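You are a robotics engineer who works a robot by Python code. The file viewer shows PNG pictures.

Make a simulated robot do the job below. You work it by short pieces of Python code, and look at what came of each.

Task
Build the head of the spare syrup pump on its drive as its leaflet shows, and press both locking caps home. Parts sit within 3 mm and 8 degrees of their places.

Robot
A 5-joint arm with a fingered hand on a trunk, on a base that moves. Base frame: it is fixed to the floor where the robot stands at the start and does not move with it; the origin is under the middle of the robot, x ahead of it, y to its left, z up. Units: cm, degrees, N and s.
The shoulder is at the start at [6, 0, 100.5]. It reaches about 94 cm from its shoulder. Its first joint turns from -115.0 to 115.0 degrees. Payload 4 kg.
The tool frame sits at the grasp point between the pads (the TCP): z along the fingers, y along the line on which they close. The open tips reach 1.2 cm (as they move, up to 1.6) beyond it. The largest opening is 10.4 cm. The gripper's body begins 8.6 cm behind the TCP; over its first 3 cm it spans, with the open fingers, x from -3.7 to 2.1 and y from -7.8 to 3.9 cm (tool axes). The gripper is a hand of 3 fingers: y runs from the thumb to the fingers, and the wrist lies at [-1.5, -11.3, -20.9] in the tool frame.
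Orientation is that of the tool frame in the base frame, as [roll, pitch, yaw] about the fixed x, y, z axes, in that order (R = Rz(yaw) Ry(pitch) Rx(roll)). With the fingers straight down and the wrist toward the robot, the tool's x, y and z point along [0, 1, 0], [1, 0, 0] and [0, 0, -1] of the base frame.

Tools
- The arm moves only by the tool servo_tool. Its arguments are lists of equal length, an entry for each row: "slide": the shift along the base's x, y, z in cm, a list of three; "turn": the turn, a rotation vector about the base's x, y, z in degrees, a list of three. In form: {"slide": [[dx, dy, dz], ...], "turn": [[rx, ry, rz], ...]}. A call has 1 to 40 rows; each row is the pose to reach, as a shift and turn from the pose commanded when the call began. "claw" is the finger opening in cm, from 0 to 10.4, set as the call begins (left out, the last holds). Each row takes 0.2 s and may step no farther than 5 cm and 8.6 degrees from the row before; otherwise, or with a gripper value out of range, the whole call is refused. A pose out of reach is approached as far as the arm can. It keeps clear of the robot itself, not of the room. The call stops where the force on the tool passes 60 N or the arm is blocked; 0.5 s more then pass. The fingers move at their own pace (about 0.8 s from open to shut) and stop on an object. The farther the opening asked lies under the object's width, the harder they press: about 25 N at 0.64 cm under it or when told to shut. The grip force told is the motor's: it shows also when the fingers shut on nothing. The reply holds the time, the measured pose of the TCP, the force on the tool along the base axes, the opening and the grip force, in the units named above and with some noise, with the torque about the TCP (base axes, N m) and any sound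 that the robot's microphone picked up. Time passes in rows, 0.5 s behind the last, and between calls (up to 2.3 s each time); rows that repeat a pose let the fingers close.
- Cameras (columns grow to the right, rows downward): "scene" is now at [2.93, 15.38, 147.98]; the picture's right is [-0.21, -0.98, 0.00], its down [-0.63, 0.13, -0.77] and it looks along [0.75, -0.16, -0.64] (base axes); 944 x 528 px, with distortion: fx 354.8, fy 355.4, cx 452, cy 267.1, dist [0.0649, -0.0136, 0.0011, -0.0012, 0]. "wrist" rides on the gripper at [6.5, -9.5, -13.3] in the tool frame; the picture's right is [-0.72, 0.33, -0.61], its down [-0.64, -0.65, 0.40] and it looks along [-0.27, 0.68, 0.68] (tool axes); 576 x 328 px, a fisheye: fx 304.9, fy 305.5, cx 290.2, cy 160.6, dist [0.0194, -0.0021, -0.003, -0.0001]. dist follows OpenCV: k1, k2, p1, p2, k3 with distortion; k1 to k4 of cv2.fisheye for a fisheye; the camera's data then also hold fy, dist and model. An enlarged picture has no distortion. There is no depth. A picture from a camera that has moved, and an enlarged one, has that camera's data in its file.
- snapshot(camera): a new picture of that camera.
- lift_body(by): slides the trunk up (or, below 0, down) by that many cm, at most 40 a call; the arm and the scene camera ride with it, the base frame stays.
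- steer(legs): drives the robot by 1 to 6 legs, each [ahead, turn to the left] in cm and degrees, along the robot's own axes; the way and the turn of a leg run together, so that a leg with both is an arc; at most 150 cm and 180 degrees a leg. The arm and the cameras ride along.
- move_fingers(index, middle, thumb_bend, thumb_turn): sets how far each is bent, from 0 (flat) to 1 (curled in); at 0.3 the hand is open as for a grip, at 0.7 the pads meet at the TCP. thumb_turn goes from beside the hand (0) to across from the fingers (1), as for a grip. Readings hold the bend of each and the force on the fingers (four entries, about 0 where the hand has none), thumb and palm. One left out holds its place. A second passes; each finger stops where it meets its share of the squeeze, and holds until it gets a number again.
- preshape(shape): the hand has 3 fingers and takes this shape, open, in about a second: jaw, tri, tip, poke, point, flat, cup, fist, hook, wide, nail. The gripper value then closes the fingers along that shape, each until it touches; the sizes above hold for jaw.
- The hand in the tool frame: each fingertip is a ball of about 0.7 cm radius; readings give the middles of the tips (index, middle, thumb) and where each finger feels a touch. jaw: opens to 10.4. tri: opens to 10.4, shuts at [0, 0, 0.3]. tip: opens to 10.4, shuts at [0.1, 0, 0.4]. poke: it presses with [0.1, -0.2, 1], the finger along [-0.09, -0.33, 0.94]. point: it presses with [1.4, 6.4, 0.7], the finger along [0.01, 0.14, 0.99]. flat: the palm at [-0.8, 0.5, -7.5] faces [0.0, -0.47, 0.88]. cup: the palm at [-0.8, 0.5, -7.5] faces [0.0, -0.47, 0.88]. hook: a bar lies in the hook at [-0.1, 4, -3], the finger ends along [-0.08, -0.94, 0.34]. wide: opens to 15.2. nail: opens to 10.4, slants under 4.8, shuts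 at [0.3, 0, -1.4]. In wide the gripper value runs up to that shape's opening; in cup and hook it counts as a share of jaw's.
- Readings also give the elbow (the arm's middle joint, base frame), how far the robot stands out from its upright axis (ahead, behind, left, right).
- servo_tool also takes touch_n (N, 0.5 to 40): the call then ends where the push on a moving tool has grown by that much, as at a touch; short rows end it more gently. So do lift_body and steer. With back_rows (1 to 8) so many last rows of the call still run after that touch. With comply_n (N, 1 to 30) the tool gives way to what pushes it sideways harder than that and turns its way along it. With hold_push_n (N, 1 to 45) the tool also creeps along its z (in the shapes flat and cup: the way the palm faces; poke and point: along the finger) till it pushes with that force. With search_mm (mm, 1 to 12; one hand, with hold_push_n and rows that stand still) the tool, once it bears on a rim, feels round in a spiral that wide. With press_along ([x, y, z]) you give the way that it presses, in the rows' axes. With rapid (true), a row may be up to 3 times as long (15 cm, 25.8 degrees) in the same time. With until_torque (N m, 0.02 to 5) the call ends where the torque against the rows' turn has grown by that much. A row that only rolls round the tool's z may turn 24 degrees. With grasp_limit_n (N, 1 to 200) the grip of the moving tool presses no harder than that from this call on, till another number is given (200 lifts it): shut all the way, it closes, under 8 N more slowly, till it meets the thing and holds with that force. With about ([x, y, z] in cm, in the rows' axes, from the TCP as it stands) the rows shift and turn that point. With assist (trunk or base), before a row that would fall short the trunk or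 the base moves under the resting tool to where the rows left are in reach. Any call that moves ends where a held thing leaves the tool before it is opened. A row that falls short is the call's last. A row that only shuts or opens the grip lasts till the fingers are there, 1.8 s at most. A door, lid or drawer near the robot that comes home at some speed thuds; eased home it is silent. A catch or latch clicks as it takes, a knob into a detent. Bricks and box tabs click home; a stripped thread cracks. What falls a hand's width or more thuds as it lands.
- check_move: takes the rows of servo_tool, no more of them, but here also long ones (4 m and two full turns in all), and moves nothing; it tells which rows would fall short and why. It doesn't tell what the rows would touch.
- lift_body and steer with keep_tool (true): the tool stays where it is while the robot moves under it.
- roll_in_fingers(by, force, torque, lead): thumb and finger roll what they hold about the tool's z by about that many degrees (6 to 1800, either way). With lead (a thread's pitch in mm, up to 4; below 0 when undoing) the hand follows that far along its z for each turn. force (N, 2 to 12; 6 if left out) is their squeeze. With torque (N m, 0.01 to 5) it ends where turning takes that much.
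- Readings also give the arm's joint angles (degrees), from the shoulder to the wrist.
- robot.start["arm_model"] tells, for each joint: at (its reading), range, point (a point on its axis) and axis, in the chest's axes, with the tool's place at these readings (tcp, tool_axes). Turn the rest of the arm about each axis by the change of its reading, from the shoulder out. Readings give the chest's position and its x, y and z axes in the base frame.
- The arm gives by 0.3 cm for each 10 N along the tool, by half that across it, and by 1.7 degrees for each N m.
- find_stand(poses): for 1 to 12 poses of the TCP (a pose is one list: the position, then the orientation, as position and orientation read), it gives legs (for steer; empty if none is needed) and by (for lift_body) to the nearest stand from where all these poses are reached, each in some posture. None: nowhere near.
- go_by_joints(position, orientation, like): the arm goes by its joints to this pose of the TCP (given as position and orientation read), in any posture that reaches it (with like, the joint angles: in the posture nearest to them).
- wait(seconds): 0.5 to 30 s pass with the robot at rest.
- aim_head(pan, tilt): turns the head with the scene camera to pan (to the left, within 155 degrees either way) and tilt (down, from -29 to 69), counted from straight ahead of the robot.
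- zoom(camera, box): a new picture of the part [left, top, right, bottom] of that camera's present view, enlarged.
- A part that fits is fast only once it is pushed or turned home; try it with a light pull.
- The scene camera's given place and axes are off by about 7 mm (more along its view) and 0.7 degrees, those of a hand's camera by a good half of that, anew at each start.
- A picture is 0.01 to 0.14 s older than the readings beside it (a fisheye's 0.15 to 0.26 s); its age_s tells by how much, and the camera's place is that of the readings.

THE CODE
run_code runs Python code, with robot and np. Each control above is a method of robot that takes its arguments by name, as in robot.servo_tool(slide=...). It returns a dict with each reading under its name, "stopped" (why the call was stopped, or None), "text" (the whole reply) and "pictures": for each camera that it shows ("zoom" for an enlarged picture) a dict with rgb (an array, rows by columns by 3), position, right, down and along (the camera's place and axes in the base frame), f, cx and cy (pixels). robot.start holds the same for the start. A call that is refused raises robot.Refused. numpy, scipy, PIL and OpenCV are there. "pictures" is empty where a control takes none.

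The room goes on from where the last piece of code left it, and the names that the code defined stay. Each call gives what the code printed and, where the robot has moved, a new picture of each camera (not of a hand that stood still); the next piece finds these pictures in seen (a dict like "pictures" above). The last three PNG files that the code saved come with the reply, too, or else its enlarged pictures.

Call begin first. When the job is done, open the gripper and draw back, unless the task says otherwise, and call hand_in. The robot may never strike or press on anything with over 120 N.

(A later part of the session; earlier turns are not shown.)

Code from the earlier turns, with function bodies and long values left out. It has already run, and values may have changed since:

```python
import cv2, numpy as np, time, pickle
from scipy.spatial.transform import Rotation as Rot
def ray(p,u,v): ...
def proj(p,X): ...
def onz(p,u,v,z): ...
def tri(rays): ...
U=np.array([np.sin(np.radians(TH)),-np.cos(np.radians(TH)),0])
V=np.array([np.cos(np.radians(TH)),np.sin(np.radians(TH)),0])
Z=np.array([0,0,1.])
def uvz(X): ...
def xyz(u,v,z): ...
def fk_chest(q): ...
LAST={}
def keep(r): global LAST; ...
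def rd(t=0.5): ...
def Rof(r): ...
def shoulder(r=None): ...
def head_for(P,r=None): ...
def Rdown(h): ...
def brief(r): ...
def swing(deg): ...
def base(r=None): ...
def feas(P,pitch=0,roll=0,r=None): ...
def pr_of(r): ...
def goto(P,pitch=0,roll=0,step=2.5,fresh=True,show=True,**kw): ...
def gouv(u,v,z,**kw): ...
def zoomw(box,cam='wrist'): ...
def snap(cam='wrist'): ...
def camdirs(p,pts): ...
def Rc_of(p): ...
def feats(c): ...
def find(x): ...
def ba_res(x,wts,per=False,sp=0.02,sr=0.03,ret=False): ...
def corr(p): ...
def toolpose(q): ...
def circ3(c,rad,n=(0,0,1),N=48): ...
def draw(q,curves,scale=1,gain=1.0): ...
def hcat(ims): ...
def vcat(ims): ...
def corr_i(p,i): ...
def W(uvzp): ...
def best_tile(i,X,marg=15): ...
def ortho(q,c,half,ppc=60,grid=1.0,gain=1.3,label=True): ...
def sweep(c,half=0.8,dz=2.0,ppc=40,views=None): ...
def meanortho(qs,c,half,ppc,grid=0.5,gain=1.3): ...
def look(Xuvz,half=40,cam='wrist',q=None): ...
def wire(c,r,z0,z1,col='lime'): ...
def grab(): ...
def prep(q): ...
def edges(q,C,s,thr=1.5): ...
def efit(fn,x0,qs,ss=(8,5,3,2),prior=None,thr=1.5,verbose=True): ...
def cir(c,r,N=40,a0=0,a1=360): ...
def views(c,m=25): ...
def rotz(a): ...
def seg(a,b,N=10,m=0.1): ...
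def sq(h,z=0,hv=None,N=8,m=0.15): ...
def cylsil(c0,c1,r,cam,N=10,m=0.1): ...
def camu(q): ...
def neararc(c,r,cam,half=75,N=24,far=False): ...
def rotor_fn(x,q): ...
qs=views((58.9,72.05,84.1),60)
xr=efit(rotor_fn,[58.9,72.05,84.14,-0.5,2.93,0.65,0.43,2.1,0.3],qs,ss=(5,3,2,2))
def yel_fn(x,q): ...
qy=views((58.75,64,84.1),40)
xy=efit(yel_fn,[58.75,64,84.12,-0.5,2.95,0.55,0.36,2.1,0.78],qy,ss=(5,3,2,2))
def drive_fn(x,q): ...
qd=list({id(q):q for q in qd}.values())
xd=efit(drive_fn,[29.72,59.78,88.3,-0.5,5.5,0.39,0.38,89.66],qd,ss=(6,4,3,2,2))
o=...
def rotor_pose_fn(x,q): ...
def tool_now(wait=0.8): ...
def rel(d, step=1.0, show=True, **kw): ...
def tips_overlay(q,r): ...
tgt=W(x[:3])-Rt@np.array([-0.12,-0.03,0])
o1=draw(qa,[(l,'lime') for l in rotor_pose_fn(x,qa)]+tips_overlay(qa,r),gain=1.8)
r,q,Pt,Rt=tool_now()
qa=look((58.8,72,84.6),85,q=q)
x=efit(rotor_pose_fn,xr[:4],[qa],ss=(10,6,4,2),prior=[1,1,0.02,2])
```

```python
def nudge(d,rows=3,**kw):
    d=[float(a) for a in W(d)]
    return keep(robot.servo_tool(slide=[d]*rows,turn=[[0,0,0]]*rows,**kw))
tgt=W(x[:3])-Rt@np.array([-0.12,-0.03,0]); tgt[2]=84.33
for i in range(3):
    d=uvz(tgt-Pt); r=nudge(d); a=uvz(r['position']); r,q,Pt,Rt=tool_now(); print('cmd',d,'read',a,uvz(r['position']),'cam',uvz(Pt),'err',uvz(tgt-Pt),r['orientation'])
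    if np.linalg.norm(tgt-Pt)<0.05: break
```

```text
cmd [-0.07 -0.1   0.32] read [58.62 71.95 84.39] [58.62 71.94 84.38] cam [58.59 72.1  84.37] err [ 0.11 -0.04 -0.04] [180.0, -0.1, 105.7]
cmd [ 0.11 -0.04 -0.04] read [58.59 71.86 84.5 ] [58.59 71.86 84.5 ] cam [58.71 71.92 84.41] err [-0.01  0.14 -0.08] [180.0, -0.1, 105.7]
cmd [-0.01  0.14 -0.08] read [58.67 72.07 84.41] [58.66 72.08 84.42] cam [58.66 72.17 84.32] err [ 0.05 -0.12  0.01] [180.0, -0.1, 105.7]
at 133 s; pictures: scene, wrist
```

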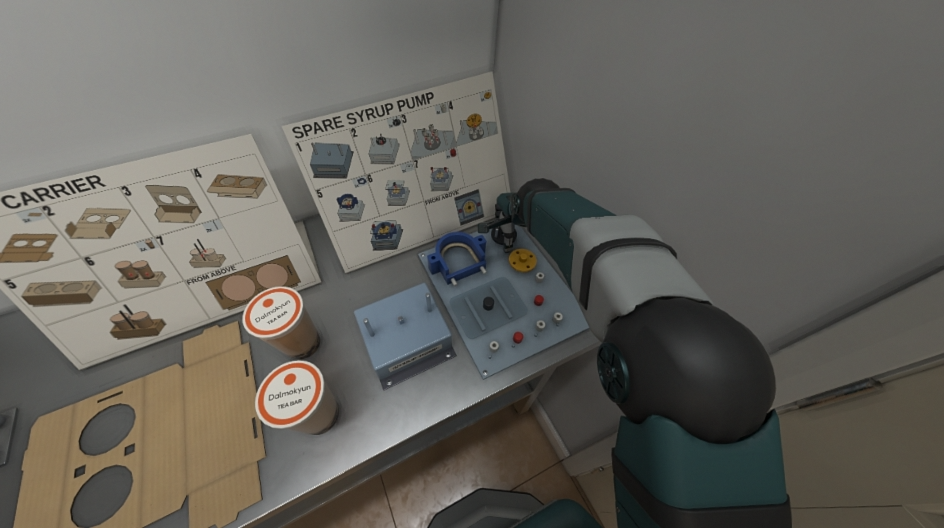

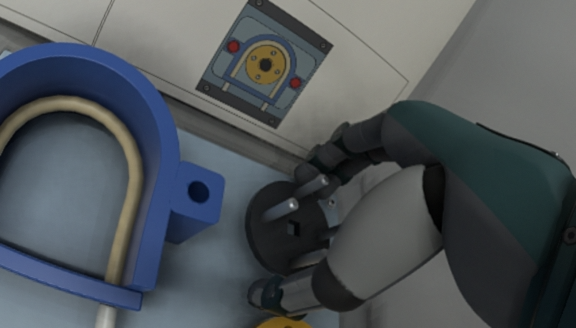

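```python
def rotor_in_tool():
    r=rd(0.8); qa=corr(zoomw((225,165,355,295))); Pt,Rt=toolpose(qa)
    x=efit(rotor_pose_fn,xr[:4],[qa],ss=(14,8,4,2,2),prior=[1,1,1,2],verbose=False)
    return r,qa,Pt,Rt,x
for d in [None,None,(0,0,0),(0,0,0),(0.05,0,0),(0.05,0,0),(-0.1,0,0),(0,-0.1,0)]:
    if d is not None: nudge(d)
    r,qa,Pt,Rt,x=rotor_in_tool()
    print(d,'read',uvz(r['position']),'cam',uvz(Pt),'img',np.round(uvz(Pt)-x[:3]+xr[:3],3).tolist(),r['joint angles'],r['chest position'])
```

```text
None read [58.66 72.08 84.42] cam [58.66 72.17 84.31] img [58.68, 72.031, 84.356] [-68.9, 46.8, 0.0, 75.4, 0.0, 20.8, 0.2] [21.61, -18.5, 100.4]
None read [58.67 72.08 84.42] cam [58.66 72.17 84.31] img [58.677, 72.029, 84.361] [-68.9, 46.8, 0.0, 75.4, 0.0, 20.8, 0.2] [21.61, -18.5, 100.4]
(0, 0, 0) read [58.66 72.08 84.42] cam [58.66 72.17 84.31] img [58.68, 72.031, 84.357] [-68.9, 46.8, 0.0, 75.4, 0.0, 20.8, 0.2] [21.61, -18.5, 100.4]
(0, 0, 0) read [58.66 72.08 84.42] cam [58.66 72.17 84.31] img [58.681, 72.033, 84.353] [-68.9, 46.8, 0.0, 75.4, 0.0, 20.8, 0.2] [21.61, -18.5, 100.4]
(0.05, 0, 0) read [58.66 72.08 84.42] cam [58.66 72.17 84.31] img [58.681, 72.033, 84.355] [-68.9, 46.8, 0.0, 75.4, 0.0, 20.8, 0.2] [21.61, -18.5, 100.4]
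(0.05, 0, 0) read [58.58 72.   84.31] cam [58.82 72.21 84.29] img [58.73, 72.144, 84.323] [-68.9, 47.1, 0.0, 75.0, 0.0, 20.9, 0.2] [21.61, -18.5, 100.4]
(-0.1, 0, 0) read [58.61 72.13 84.35] cam [58.78 72.17 84.29] img [58.604, 72.142, 84.369] [-69.0, 46.9, 0.0, 75.1, 0.0, 20.9, 0.2] [21.61, -18.5, 100.4]
(0, -0.1, 0) read [58.6  72.01 84.36] cam [58.81 72.18 84.35] img [58.651, 72.032, 84.35] [-68.9, 46.8, 0.0, 75.4, 0.0, 20.8, 0.2] [21.61, -18.5, 100.4]
at 144 s; pictures: scene, wrist, 290_zoom.png, 293_zoom.png, 296_zoom.png
```

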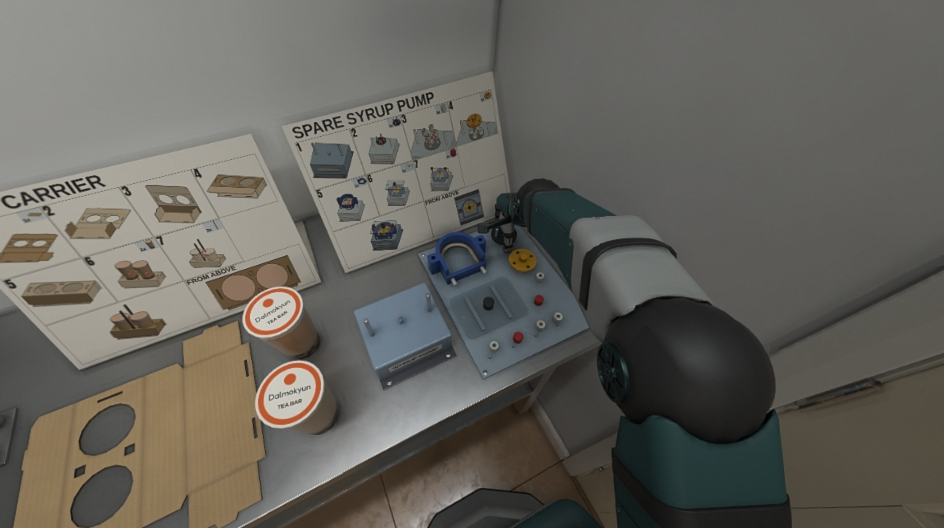

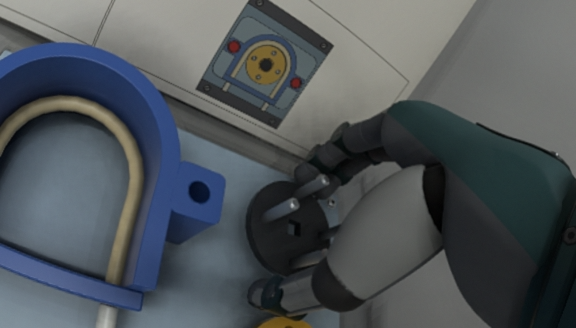

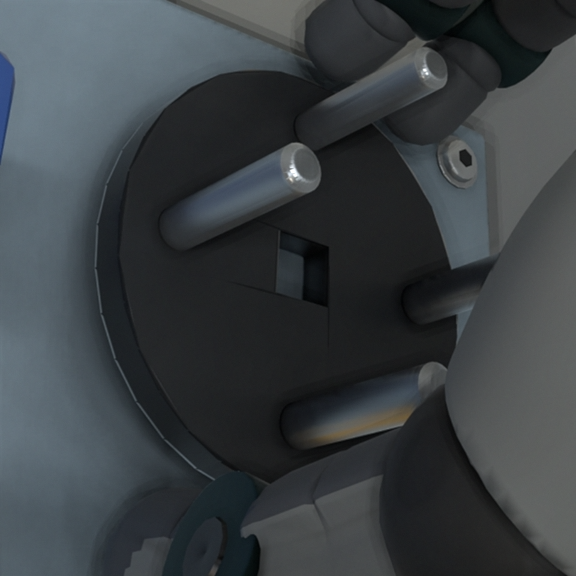

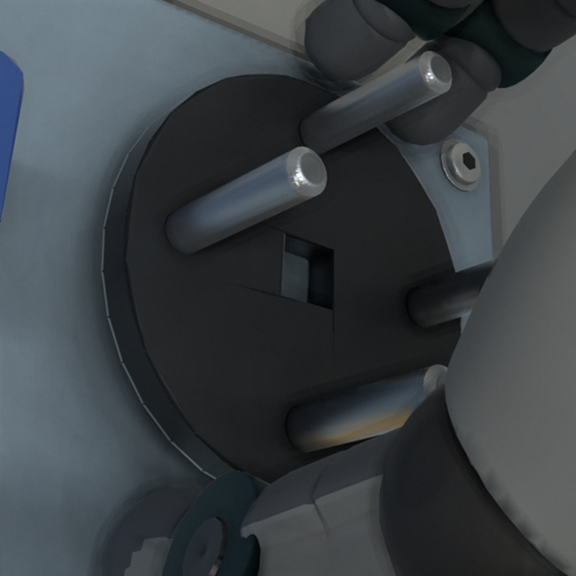

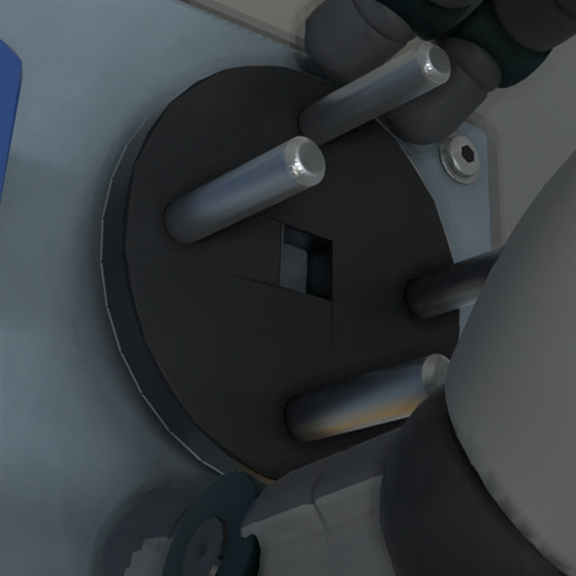

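```python
def grip(w,lim=None,rows=6,**kw):
    if lim is not None: kw['grasp_limit_n']=lim
    r=keep(robot.servo_tool(slide=[[0,0,0]]*rows,turn=[[0,0,0]]*rows,claw=w,**kw)); brief(r); print('  tips',r['fingertips'],'ff',r['finger forces']); return r
r=grip(0,10)
print(r['text'])
def rotor6(x,q):
    # x: pose in tool frame (pos, rotvec deg rel. to R0)
    Pt,Rt=toolpose(q); R=Rt@Rot.from_rotvec(np.radians(x[3:6])).as_matrix()@ROT0; c=Pt+Rt@x[:3]
    cam=R.T@(q['position']-c); _,_,_,_,Rr,th,hs,rp,pr=xr
    L=[cir((0,0,0),Rr,60),neararc((0,0,-th),Rr,cam)]+sq(hs)
    for k in range(4):
        p=rotz(90*k)@[rp,0,0]; L+=cylsil(p,p+[0,0,2.5],pr,cam)
    return [l@R.T+c for l in L]
TAB=np.stack([U,V,Z],1)
ROT0=Rt.T@TAB@rotz(x[3]); h0=np.r_[Rt.T@(W(x[:3])-Pt),0,0,0]; print(h0)
def inhand(fn,h,box=(225,165,355,295),ss=(14,8,4,2,2),prior=(1,1,1,10,10,10),wait=0.8,gain=1.8):
    r=rd(wait); qa=corr(zoomw(box)); h=efit(fn,h,[qa],ss=ss,prior=prior)
    return h,qa,draw(qa,[(l,'lime') for l in fn(h,qa)],gain=gain)
h1,qa,o1=inhand(rotor6,h0)
r=rel((0,0,2.0),step=0.5)
h2,qa,o2=inhand(rotor6,h1)
hcat([o1,o2]).save('a.png')
```

```text
t 145.8 uvz [58.6  72.02 84.34] ori [180.0, -0.1, 105.7] F [-0.5, -1.0, 0.4] T [-0.01, -0.01, 0.01] w 5.21 g 9.9 stop None
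  tips [[0.74, 3.41, 0.42], [-1.09, 3.35, 0.35], [-0.04, -3.44, 0.3]] ff [5.6, 3.7, 0.0, 0.0, 9.4, 0.0]
time: 145.8
position: [92.81, -2.65, 84.34]
orientation: [180.0, -0.1, 105.7]
contact_force: [-0.5, -1.0, 0.4]
mean force: [-0.24, -0.06, 0.03]
ft_torque: [-0.01, -0.01, 0.01]
gripper_width: 5.21
grasp_force: 9.9
shape: jaw
bend: [0.49, 0.5, 0.5, 1.0]
finger forces: [5.6, 3.7, 0.0, 0.0, 9.4, 0.0]
fingertips: [[0.74, 3.41, 0.42], [-1.09, 3.35, 0.35], [-0.04, -3.44, 0.3]]
touch: [[0.52, 2.93, 0.36], [-0.96, 2.91, 0.42], [-0.04, -2.88, 0.36]]
joint angles: [-68.9, 46.8, 0.0, 75.4, 0.0, 20.8, 0.2]
elbow: [51.36, -15.74, 120.94]
joints allow a turn about the tool's z of: [0.0, 0.0]
trunk travel left (down, up): [-51.8, 47.2]
robot x, y, heading: [21.78, -18.58, -53.0]
stands out: [34.3, 28.6, 72.6, 32.6]
chest position: [21.61, -18.5, 100.4]
chest axes: [[0.5994, -0.8005, 0.0], [0.8005, 0.5994, -0.0003], [0.0003, 0.0002, 1.0]]
head pan, tilt: [65.0, 55.0]
[-0.15 -0.03  0.06  0.    0.    0.  ]
fit [-0.124, -0.01, 0.015, 0.518, 0.986, 0.623] n 106 med 0.28
t 147.9 uvz [58.64 72.12 86.56] ori [180.0, -0.1, 105.7] F [0.7, 0.6, 0.3] T [0.01, -0.01, 0.0] w 5.21 g 10.5 stop None
fit [-0.128, -0.007, 0.031, 0.148, 0.918, 0.64] n 105 med 0.35
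at 149 s; pictures: scene, wrist, a.png
```

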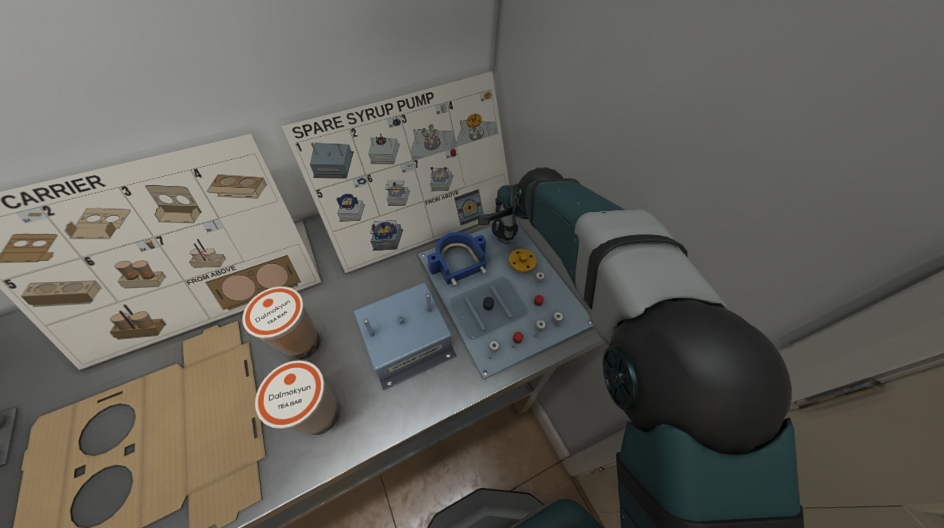

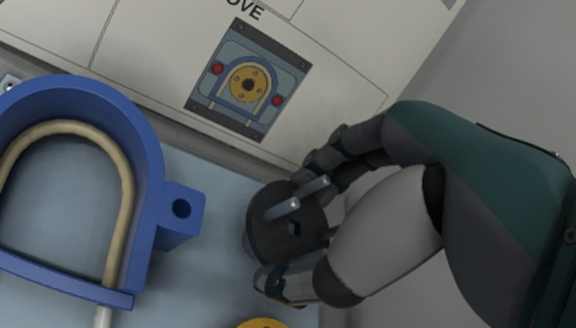

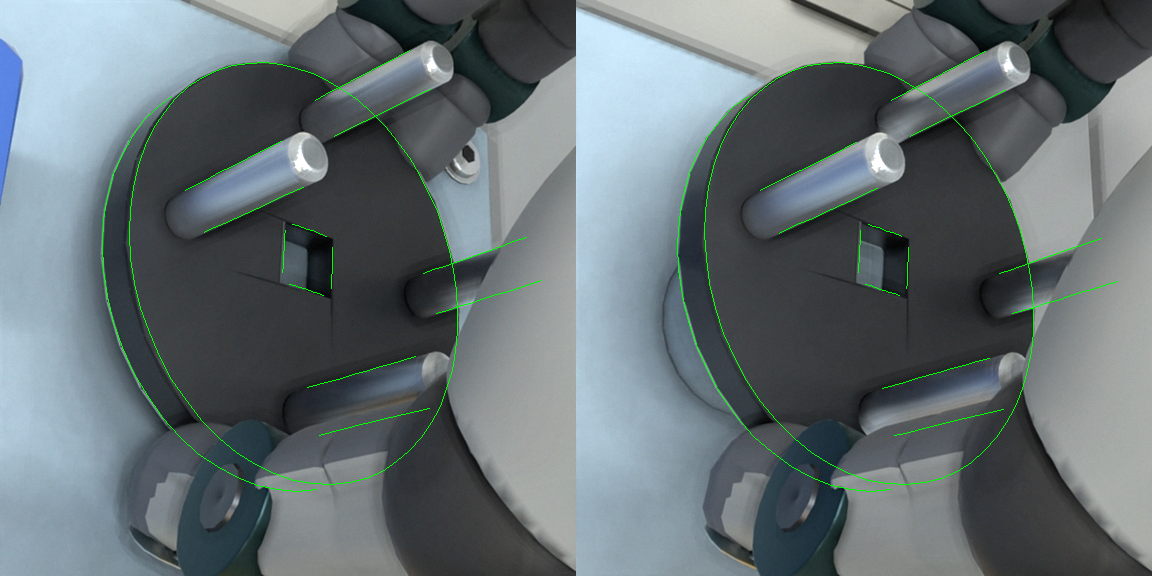

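```python
def heading_needed(Rot_obj_tool,yaw_target):
    # Rot_obj_tool: object axes in tool frame ; returns tool heading (base frame) with object yaw (table frame)=yaw_target
    R=TAB.T@Rdown(0).as_matrix()@Rot_obj_tool
    y0=np.degrees(np.arctan2(R[1,0]-R[0,1],R[0,0]+R[1,1]))
    return (yaw_target-y0+180)%360-180
def drive_needed(P,h):
    r=LAST; s=shoulder(); a=np.array(r['chest axes'])[0][:2]; n=np.array([-np.sin(np.radians(h)),np.cos(np.radians(h))])
    return ((np.array(P[:2])-s[:2])@n-1.5)/(a@n)
def Robj(h,R0): return Rot.from_rotvec(np.radians(h[3:6])).as_matrix()@R0
r=rel((0,0,5),step=1.5)
r=gouv(52,62,101)
hn=heading_needed(Robj(h2,ROT0),-0.63); D=W(xd[:3]); d=drive_needed(D,hn); print(hn,d)
r=brief(robot.steer(legs=[[float(d),0]])); print(base(),uvz(shoulder()),drive_needed(D,hn))
r=gouv(29.7,59.8,98)
print(pr_of(r))
```

```text
t 150.0 uvz [58.71 71.98 91.35] ori [180.0, -0.1, 105.7] F [0.4, -0.5, -0.2] T [-0.01, 0.0, 0.0] w 5.21 g 9.9 stop None
t 152.6 uvz [ 52.13  62.12 101.31] ori [179.9, 0.1, 108.3] F [0.4, -0.1, -0.9] T [0.03, 0.04, 0.01] w 5.21 g 9.8 stop None
16.21271888937801 -23.410342687203556
t 154.4 uvz [ 28.35  62.49 101.14] ori [-180.0, 0.0, 108.3] F [0.4, -0.1, -2.1] T [0.0, 0.0, -0.01] w 5.21 g 9.8 stop None
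[  4.06   6.34 -53.1 ] [ 10.12   5.93 100.46] 0.23483476361956937
t 155.6 uvz [29.84 59.9  98.17] ori [-180.0, 0.1, 105.9] F [-0.3, 0.4, 0.0] T [-0.02, 0.0, 0.0] w 5.21 g 9.7 stop None
(np.float64(0.00011580632258301193), np.float64(-0.16616371698672963), np.float64(15.767295822506224))
at 156 s; pictures: scene, wrist
```

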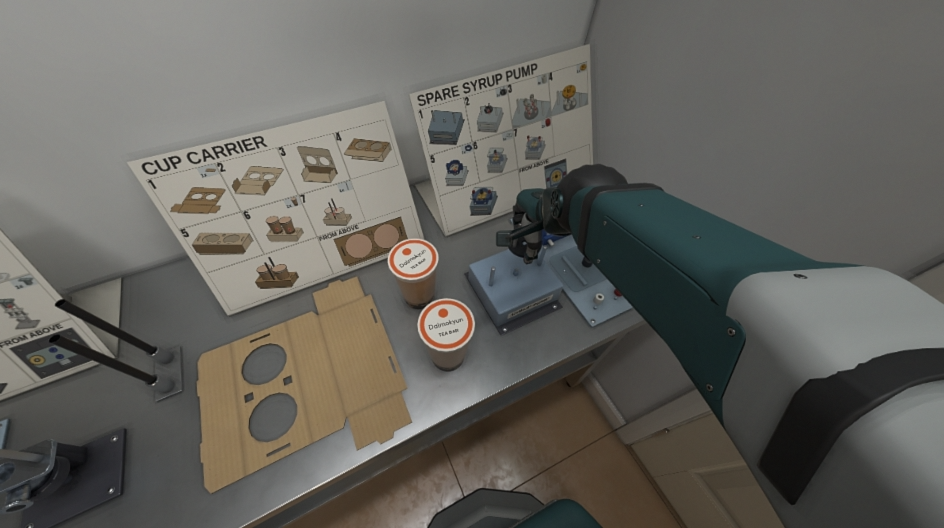

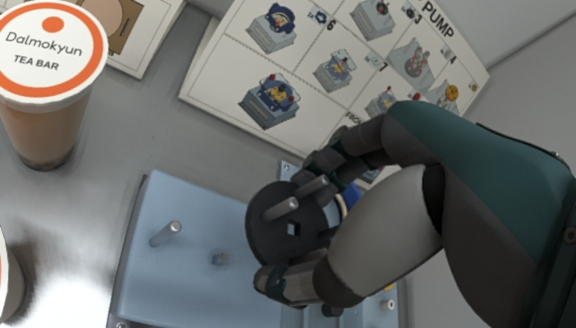

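```python
r=gouv(29.7,59.8,94.2,touch_n=4)
r,q,Pt,Rt=tool_now()
qb=corr(zoomw((120,165,300,345)))
qs_=look((29.73,59.8,89),25,q=q); qp=look((24.24,59.85,91),45,q=q)
def drive_loc(x,q,shaft=True,right=False):
    u,v,z,a=x; c=np.array([u,v,z]); cam=camu(q); L=[]
    for sg in ((1,-1) if right else (-1,)):
        p=c+rotz(a)@[sg*xd[4],0,0]; L+=cylsil(p,p+[0,0,5.5],xd[5],cam,20,0.03)+[neararc(p,xd[5],cam,60,12),neararc(p+[0,0,5.62],xd[5],cam,60,12,far=True)]
    if shaft: L+=[s@rotz(a).T+[u,v,z+xd[7]-xd[2]] for s in sq(0.38)]+[s@rotz(a).T+[u,v,z] for s in sq(0.38)]
    return [W(l) for l in L]
hcat([draw(z_,[(l,'lime') for l in drive_loc(xd[:4],z_)],gain=1.5) for z_ in (qb,qs_,qp)]).save('a.png')
hcat([draw(z_,[],gain=1.5) for z_ in (qb,qs_,qp)]).save('b.png')
```

```text
t 158.1 uvz [29.63 59.6  93.95] ori [-179.9, 0.0, 106.0] F [-0.6, 0.0, 0.1] T [0.0, -0.03, 0.01] w 5.21 g 9.7 stop None
Traceback (most recent call last):
  File "code32", line 4, in <module>
    qb=corr(zoomw((120,165,300,345)))
            ~~~~~^^^^^^^^^^^^^^^^^^^
  File "code12", line 4, in zoomw
    return robot.zoom(camera=cam,box=[float(b) for b in box])['pictures']['zoom']
           ~~~~~~~~~~^^^^^^^^^^^^^^^^^^^^^^^^^^^^^^^^^^^^^^^^
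Refused: 345.0 is not a number from 0 to 328
at 159 s; pictures: scene, wrist
```

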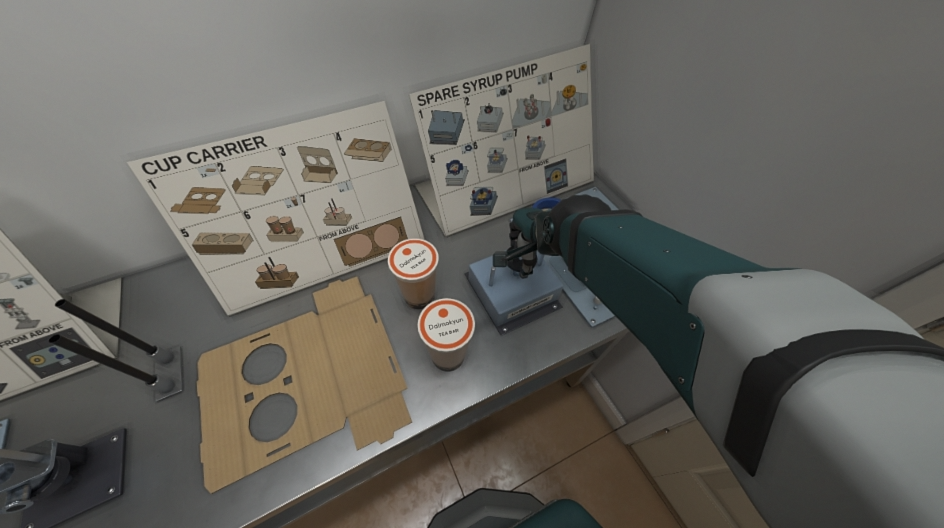

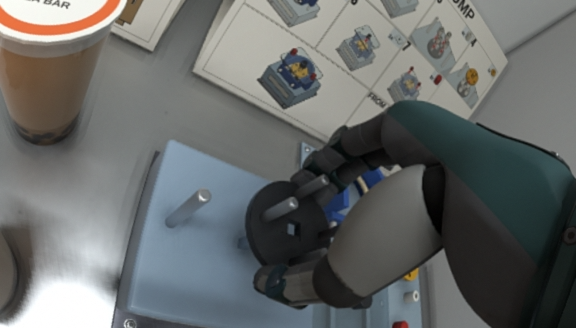

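```python
def look(Xuvz,half=40,cam='wrist',q=None):
    q=q or corr(snap(cam)); a,b=proj(q,W(Xuvz))
    a=np.clip(a,half,576-half); b=np.clip(b,half,328-half)
    return corr(zoomw((a-half,b-half,a+half,b+half)))
r=gouv(29.7,59.8,96)
r,q,Pt,Rt=tool_now()
qb=corr(zoomw((120,135,300,315)))
qs_=look((29.73,59.8,89),25,q=q); qp=look((24.24,59.85,91),40,q=q)
def drive_loc(x,q,shaft=True,right=False):
    u,v,z,a=x; c=np.array([u,v,z]); cam=camu(q); L=[]
    for sg in ((1,-1) if right else (-1,)):
        p=c+rotz(a)@[sg*xd[4],0,0]; L+=cylsil(p,p+[0,0,5.5],xd[5],cam,20,0.03)+[neararc(p,xd[5],cam,60,12),neararc(p+[0,0,5.62],xd[5],cam,60,12,far=True)]
    if shaft: L+=[s@rotz(a).T+[u,v,z+xd[7]-xd[2]] for s in sq(0.38)]+[s@rotz(a).T+[u,v,z] for s in sq(0.38)]
    return [W(l) for l in L]
hcat([draw(z_,[(l,'lime') for l in drive_loc(xd[:4],z_)],gain=1.5) for z_ in (qb,qs_,qp)]).save('a.png')
hcat([draw(z_,[],gain=1.5) for z_ in (qb,qs_,qp)]).save('b.png')
```

```text
t 160.1 uvz [29.74 59.62 96.02] ori [-179.9, 0.0, 106.0] F [-0.4, -0.7, -0.4] T [0.01, 0.01, 0.0] w 5.21 g 9.9 stop None
at 161 s; pictures: scene, wrist, a.png, b.png
```

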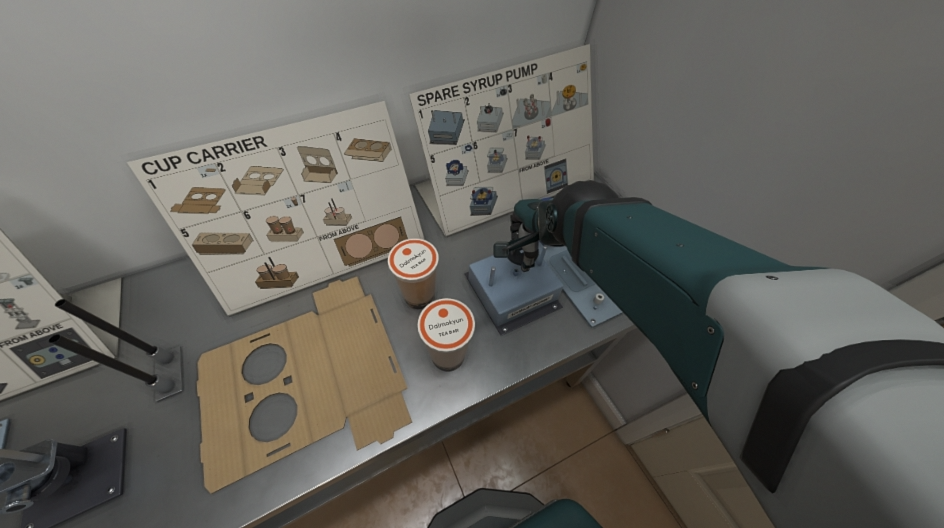

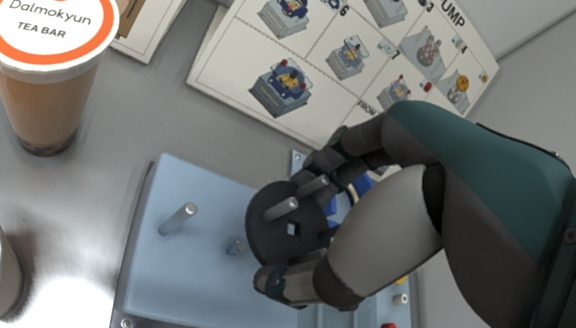

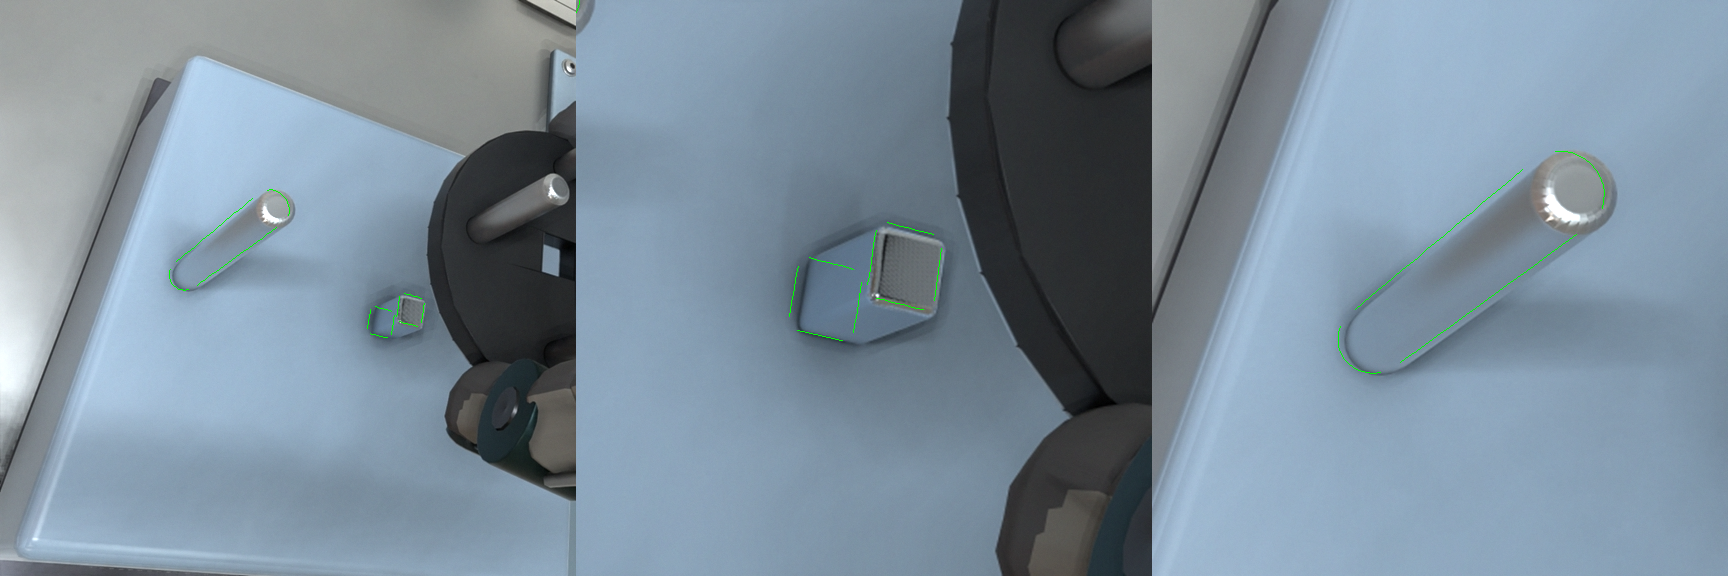

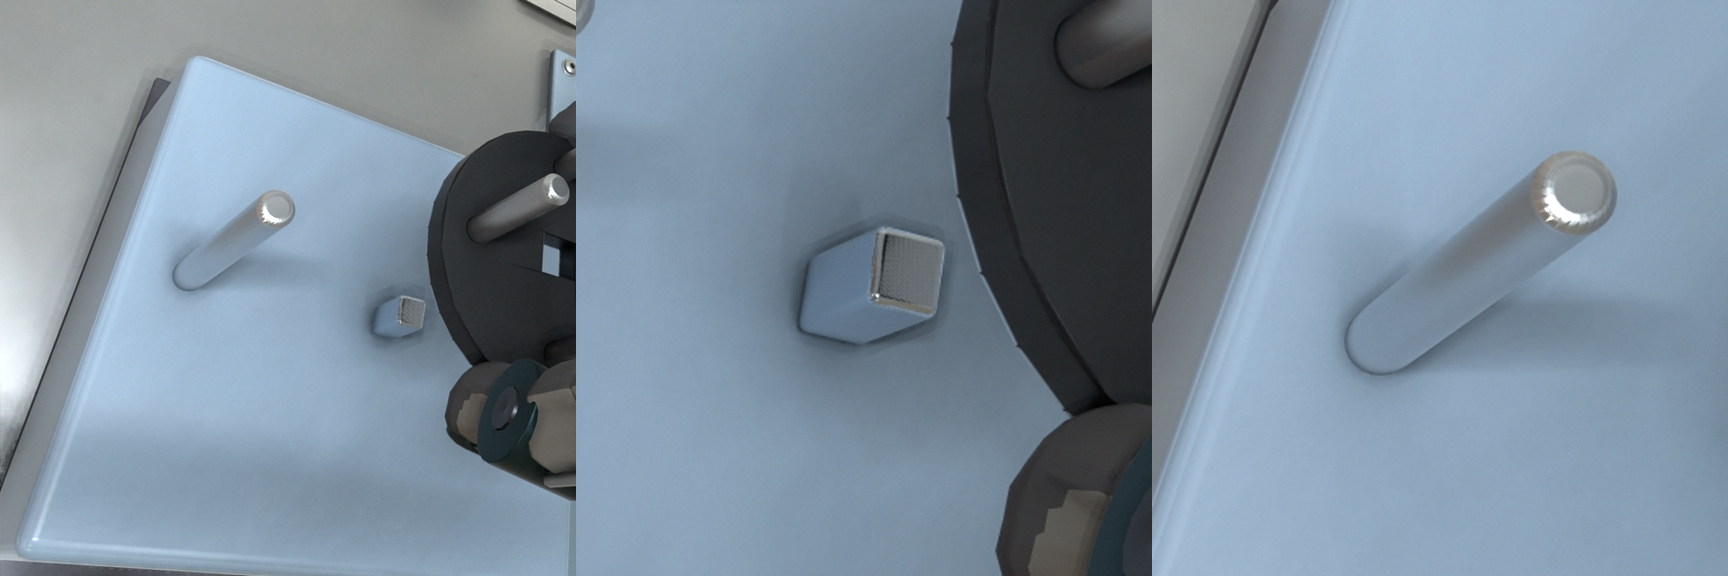

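```python
def post_curves(p,cam,r=0.4,H=5.62):
    return cylsil(p,p+[0,0,H-0.1],r,cam,20,0.03)+[neararc(p,r,cam,70,14),neararc(p+[0,0,H],r,cam,70,14,far=True)]
PH=5.62; PR=0.4
def drive_loc(x,q,shaft=True,right=False,PH_=None):
    u,v,z,a=x[:4]; c=np.array([u,v,z]); cam=camu(q); L=[]
    for sg in ((1,-1) if right else (-1,)):
        L+=post_curves(c+rotz(a)@[sg*5.5,0,0],cam,PR,PH_ or PH)
    if shaft:
        t=[s@rotz(a).T+[u,v,z+1.66] for s in sq(0.4)]; b=[s@rotz(a).T+[u,v,z] for s in sq(0.4)]
        L+=[t[1],t[2],b[0],b[3]]+[seg(c+rotz(a)@[0.385*s1,-0.385*s1,0],c+rotz(a)@[0.385*s1,-0.385*s1,1.6]) for s1 in(1,-1)]
    return [W(l) for l in L]
def drive_box(x,q,B):
    u,v,z,a=x[:4]; c=np.array([u,v,z]); 
    L=[seg((-B[0],B[1],-0.05),(2,B[1],-0.05),25,0.05),seg((-B[0],-5,-0.15),(-B[0],5,-0.15),25,0.02)]
    return [W(l@rotz(a).T+c) for l in L]
xa=efit(lambda x,q:drive_loc(x,q,PH_=x[4]),np.r_[xd[:4],5.62],[qs_,qp],ss=(10,6,3,2,2),prior=[1,1,1,0.01,1],thr=0.7)
PH=xa[4]
xb=efit(lambda x,q:drive_loc(x,q,shaft=False),xd[:4],[qp],ss=(10,6,3,2,2),prior=[1,1,1,0.01],thr=0.7)
xc=efit(lambda x,q:drive_loc(x,q,shaft=False),xd[:4],[qp],ss=(10,6,3,2,2),prior=[1,1,0.002,0.01],thr=0.7)
hcat([draw(z_,[(l,'lime') for l in drive_loc(xa,z_)],gain=1.5) for z_ in (qs_,qp)]+[ortho(qb,(27,60,88),(6,7),40)]).save('a.png')
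```

```text
fit [29.82, 59.8, 88.145, -0.629, 5.35] n 65 med 0.16
fit [29.852, 59.842, 87.859, -0.629] n 42 med 0.13
fit [29.815, 59.795, 88.027, -0.629] n 41 med 0.1
at 161 s; pictures: a.png
```

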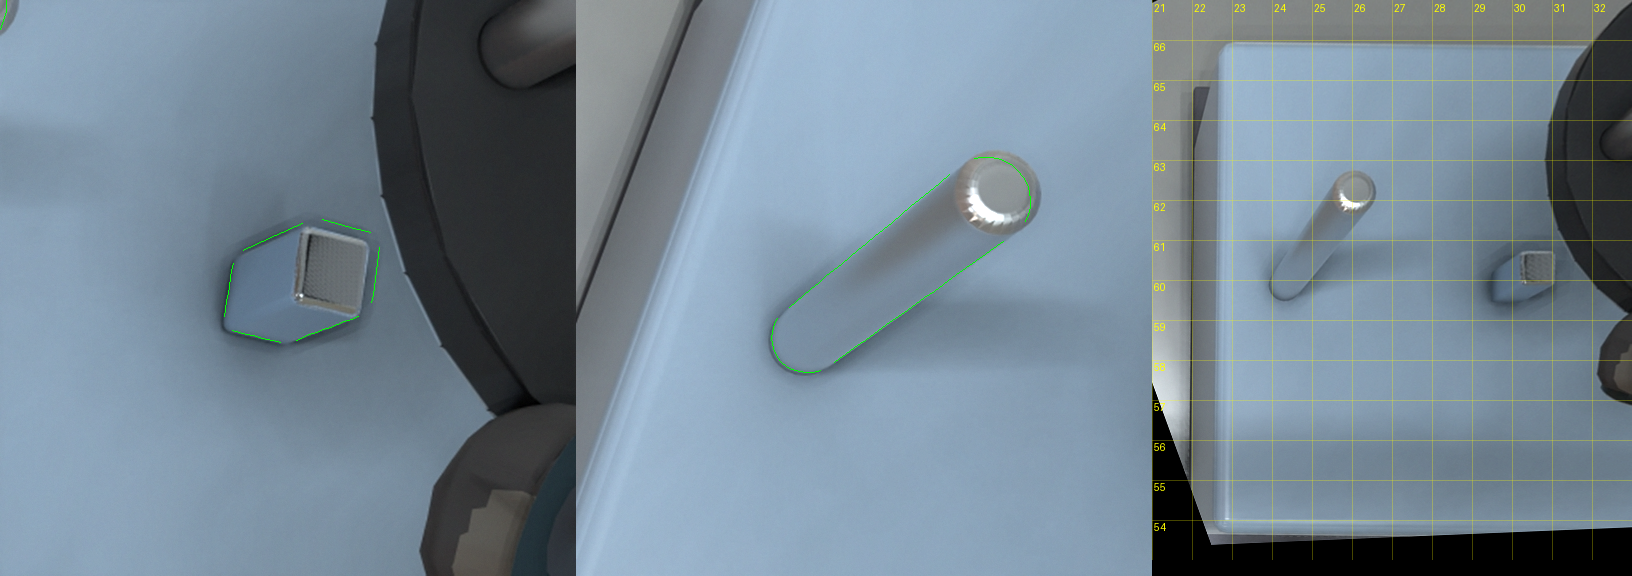

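```python
def drive_loc(x,q,shaft=True,right=False,PH_=None,SH=1.58,B=(7.0,6.0)):
    u,v,z,a=x[:4]; c=np.array([u,v,z]); cam=camu(q); L=[]
    for sg in ((1,-1) if right else (-1,)):
        L+=post_curves(c+rotz(a)@[sg*5.5,0,0],cam,PR,PH_ or PH)
    if shaft:
        t=[s@rotz(a).T+[u,v,z+SH] for s in sq(0.4)]; b=[s@rotz(a).T+[u,v,z] for s in sq(0.4)]
        L+=[t[1],t[2],b[0],b[3]]+[seg(c+rotz(a)@[0.385*s1,-0.385*s1,0],c+rotz(a)@[0.385*s1,-0.385*s1,1.5]) for s1 in(1,-1)]
    return [W(l) for l in L]
xa=efit(lambda x,q:drive_loc(x,q,PH_=x[4],SH=x[5]),np.r_[29.82,59.79,88.03,-0.63,5.62,1.58],[qs_,qp],ss=(4,3,2,2),prior=[1,1,0.002,0.01,1,1],thr=0.7)
PH=xa[4]; SH=xa[5]
xb=efit(lambda x,q:drive_loc(x,q,shaft=False),xa[:4],[qp],ss=(3,2,2),prior=[1,1,1,0.01],thr=0.7)
xb=efit(lambda x,q:drive_loc(x,q,SH=SH),xa[:4],[qp,qs_],ss=(3,2,2),prior=[1,1,1,1],thr=0.7)
def box_curves(x,B):
    u,v,z,a=x[:4]; c=np.array([u,v,z])
    L=[seg((-6.7,B[1],-0.06),(0,B[1],-0.06),25,0.02),seg((-B[0],-5.5,-0.2),(-B[0],5.5,-0.2),25,0.02),seg((-6.5,-B[2],-0.2),(0,-B[2],-0.2),25,0.02)]
    return [W(l@rotz(a).T+c) for l in L]
BB=efit(lambda B,q:box_curves(np.r_[xa[:3],B[3]],B),[7.15,6.1,6.1,-0.63],[qb],ss=(5,3,2),thr=0.7)
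hcat([draw(z_,[(l,'lime') for l in drive_loc(xa,z_,SH=SH)+box_curves(xa,BB)],gain=1.5) for z_ in (qs_,qp,qb)]).save('a.png')
```

```text
fit [29.816, 59.795, 88.03, -0.629, 5.702, 1.568] n 81 med 0.19
fit [29.817, 59.796, 88.023, -0.629] n 46 med 0.13
fit [29.815, 59.799, 88.034, -0.562] n 70 med 0.14
fit [7.189, 6.101, 6.108, -0.621] n 54 med 0.08
at 161 s; pictures: a.png
```

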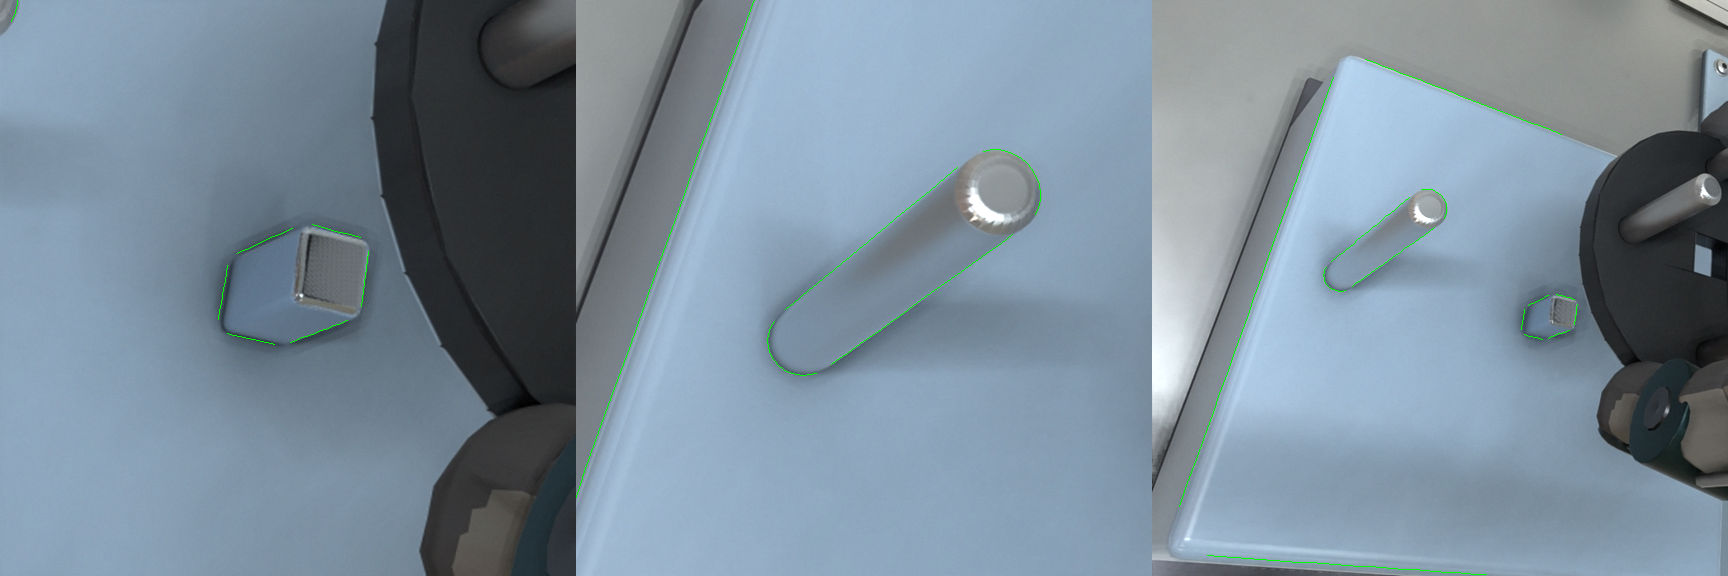

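```python
def drive_all(x,q): return drive_loc(x,q,shaft=False)+box_curves(x,BB)[:2]
def gridinit(fn,x0,qs,rng=0.2,st=0.04,idx=(0,1)):
    best=None
    G=[]
    for q in qs:
        sm=prep(q); gy,gx=np.gradient(sm,axis=(0,1)); G.append((gx,gy))
    for du in np.arange(-rng,rng+1e-6,st):
        for dv in np.arange(-rng,rng+1e-6,st):
            x=np.array(x0,float); x[idx[0]]+=du; x[idx[1]]+=dv; s=0
            for q,(gx,gy) in zip(qs,G):
                for C in fn(x,q):
                    uv=proj(q,C).reshape(-1,2); t=np.gradient(uv,axis=0); t/=np.linalg.norm(t,axis=1)[:,None]+1e-9
                    i=np.round(uv).astype(int); ok=(i>=0).all(1)&(i[:,0]<gx.shape[1])&(i[:,1]<gx.shape[0]); i=i[ok]; t=t[ok]
                    g=np.linalg.norm(gx[i[:,1],i[:,0]]*-t[:,1:2]+gy[i[:,1],i[:,0]]*t[:,0:1],axis=1); s+=np.sqrt(g).sum()
            if best is None or s>best[0]: best=(s,x)
    return best[1]
XD=np.array([29.75,59.8,88.03,-0.62])
def meas_drive(q,x0=None):
    qp=look((24.24,59.85,91),62,q=q)
    x=gridinit(drive_all,XD if x0 is None else x0,[qp],0.2,0.025)
    x=efit(drive_all,x,[qp],ss=(5,3,2,2),prior=[1,1,0.05,0.1],thr=0.7)
    return x,qp
def pose_of(h,R0,q):
    Pt,Rt=toolpose(q); R=TAB.T@Rt@Robj(h,R0); c=uvz(Pt+Rt@h[:3]); 
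    return c,R,np.degrees(np.arctan2(R[1,0]-R[0,1],R[0,0]+R[1,1])),np.degrees(R[:2,2])
def rotor_state(h):
    r,q,Pt,Rt=tool_now()
    qa=corr(zoomw((225,165,355,295))); h=efit(rotor6,h,[qa],ss=(6,3,2,2),prior=(1,1,1,10,10,10))
    x,qp=meas_drive(q); c,R,yaw,tilt=pose_of(h,ROT0,qa); b=c+R@[0,0,-0.62]
    print('hole bottom - drive centre',b-x[:3],'yaw',round(yaw-x[3],2),'tilt',tilt,'F',r['contact_force'])
    hcat([draw(qa,[(l,'lime') for l in rotor6(h,qa)]+[(l,'red') for l in drive_loc(x,qa,SH=SH)[4:]],gain=1.8),draw(qp,[(l,'lime') for l in drive_all(x,qp)],gain=1.5)]).save('a.png')
    return h,b-x[:3]
h3,e=rotor_state(h2)
r=rel((-e[0],-e[1],2.2-e[2]),step=0.8,touch_n=3)
h3,e=rotor_state(h3)
```

```text
fit [-0.142, -0.013, 0.073, 0.128, -0.456, 0.667] n 111 med 0.38
fit [29.819, 59.797, 88.019, -0.624] n 87 med 0.09
hole bottom - drive centre [ 0.06 -0.12  7.36] yaw -0.23 tilt [-0.53  0.34] F [0.4, 0.0, -0.6]
t 164.1 uvz [29.48 59.92 91.12] ori [179.6, 0.0, 106.1] F [-1.0, -1.1, 0.0] T [0.03, 0.0, 0.0] w 5.21 g 10.1 stop None
fit [-0.132, -0.038, 0.053, 0.264, -0.703, 0.659] n 100 med 0.25
fit [29.837, 59.736, 88.018, -0.622] n 70 med 0.14
hole bottom - drive centre [0.03 0.17 2.38] yaw -0.16 tilt [-0.82  0.22] F [-0.5, 1.5, -0.3]
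at 165 s; pictures: scene, wrist, a.png
```

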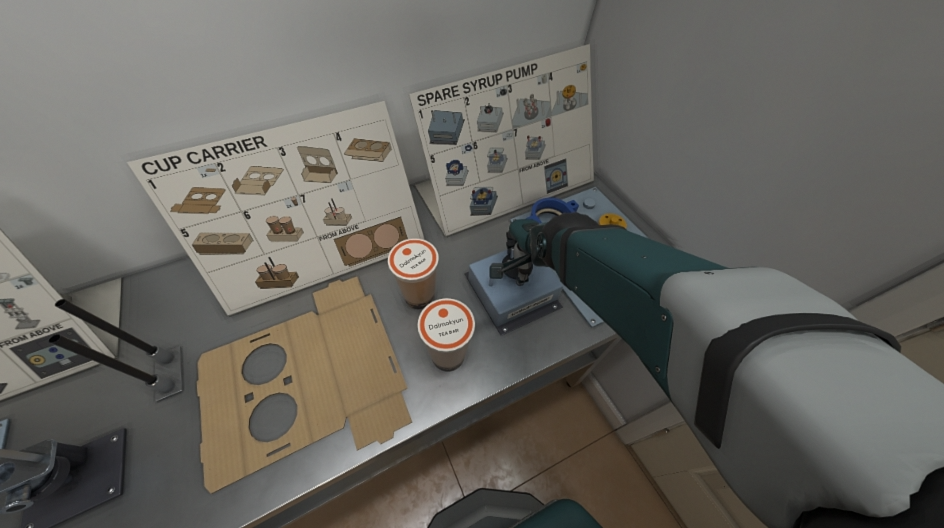

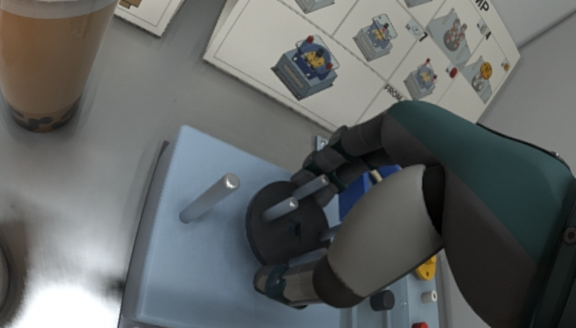

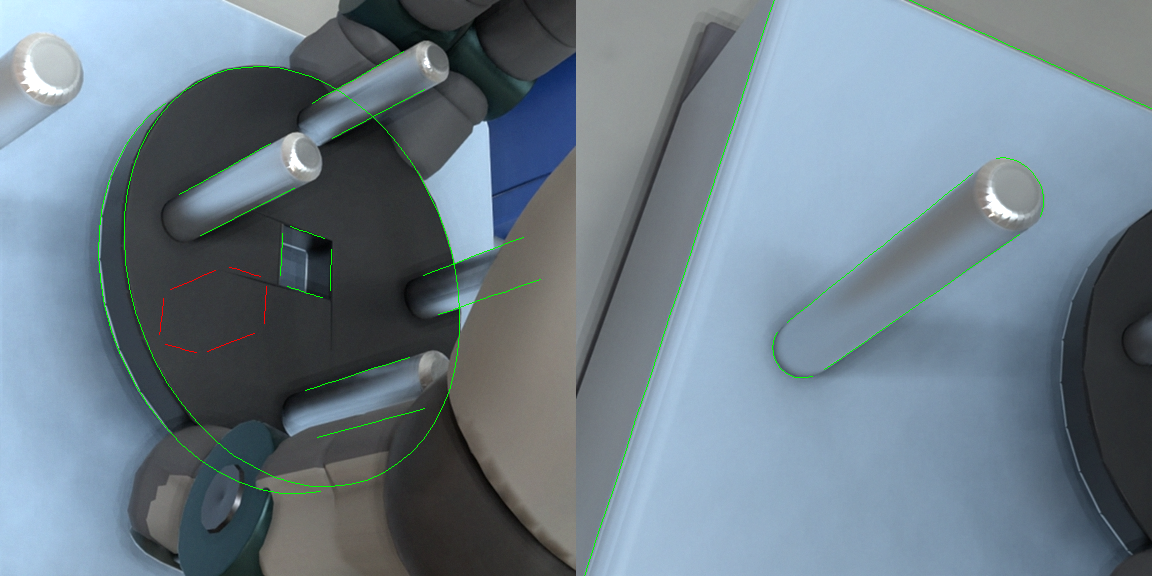

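```python
r=nudge((-e[0],-e[1],1.95-e[2]),touch_n=3); brief(r)
h3,e=rotor_state(h3)
if np.hypot(e[0],e[1])>0.04:
    r=nudge((-e[0],-e[1],-0.05),touch_n=3); brief(r)
    h3,e=rotor_state(h3)
```

```text
t 165.7 uvz [29.61 59.91 90.68] ori [179.6, 0.0, 106.1] F [0.4, 0.2, -0.5] T [0.04, -0.01, 0.02] w 5.21 g 9.6 stop None
fit [-0.175, 0.024, 0.09, 0.086, 0.068, 1.137] n 107 med 0.27
fit [29.791, 59.722, 87.987, -0.641] n 62 med 0.2
hole bottom - drive centre [0.15 0.11 1.88] yaw -0.68 tilt [-0.13 -0.15] F [-0.9, -0.3, -0.4]
t 167.3 uvz [29.58 59.64 90.64] ori [179.6, 0.0, 106.1] F [-0.7, 0.5, -0.2] T [-0.01, -0.01, 0.0] w 5.21 g 9.9 stop None
fit [-0.164, 0.002, 0.041, 0.404, 0.143, 1.061] n 101 med 0.31
fit [29.839, 59.753, 87.989, -0.638] n 65 med 0.24
hole bottom - drive centre [ 0.02 -0.08  1.89] yaw -0.6 tilt [ 0.09 -0.02] F [0.6, -0.1, -0.3]
at 168 s; pictures: scene, wrist, a.png
```

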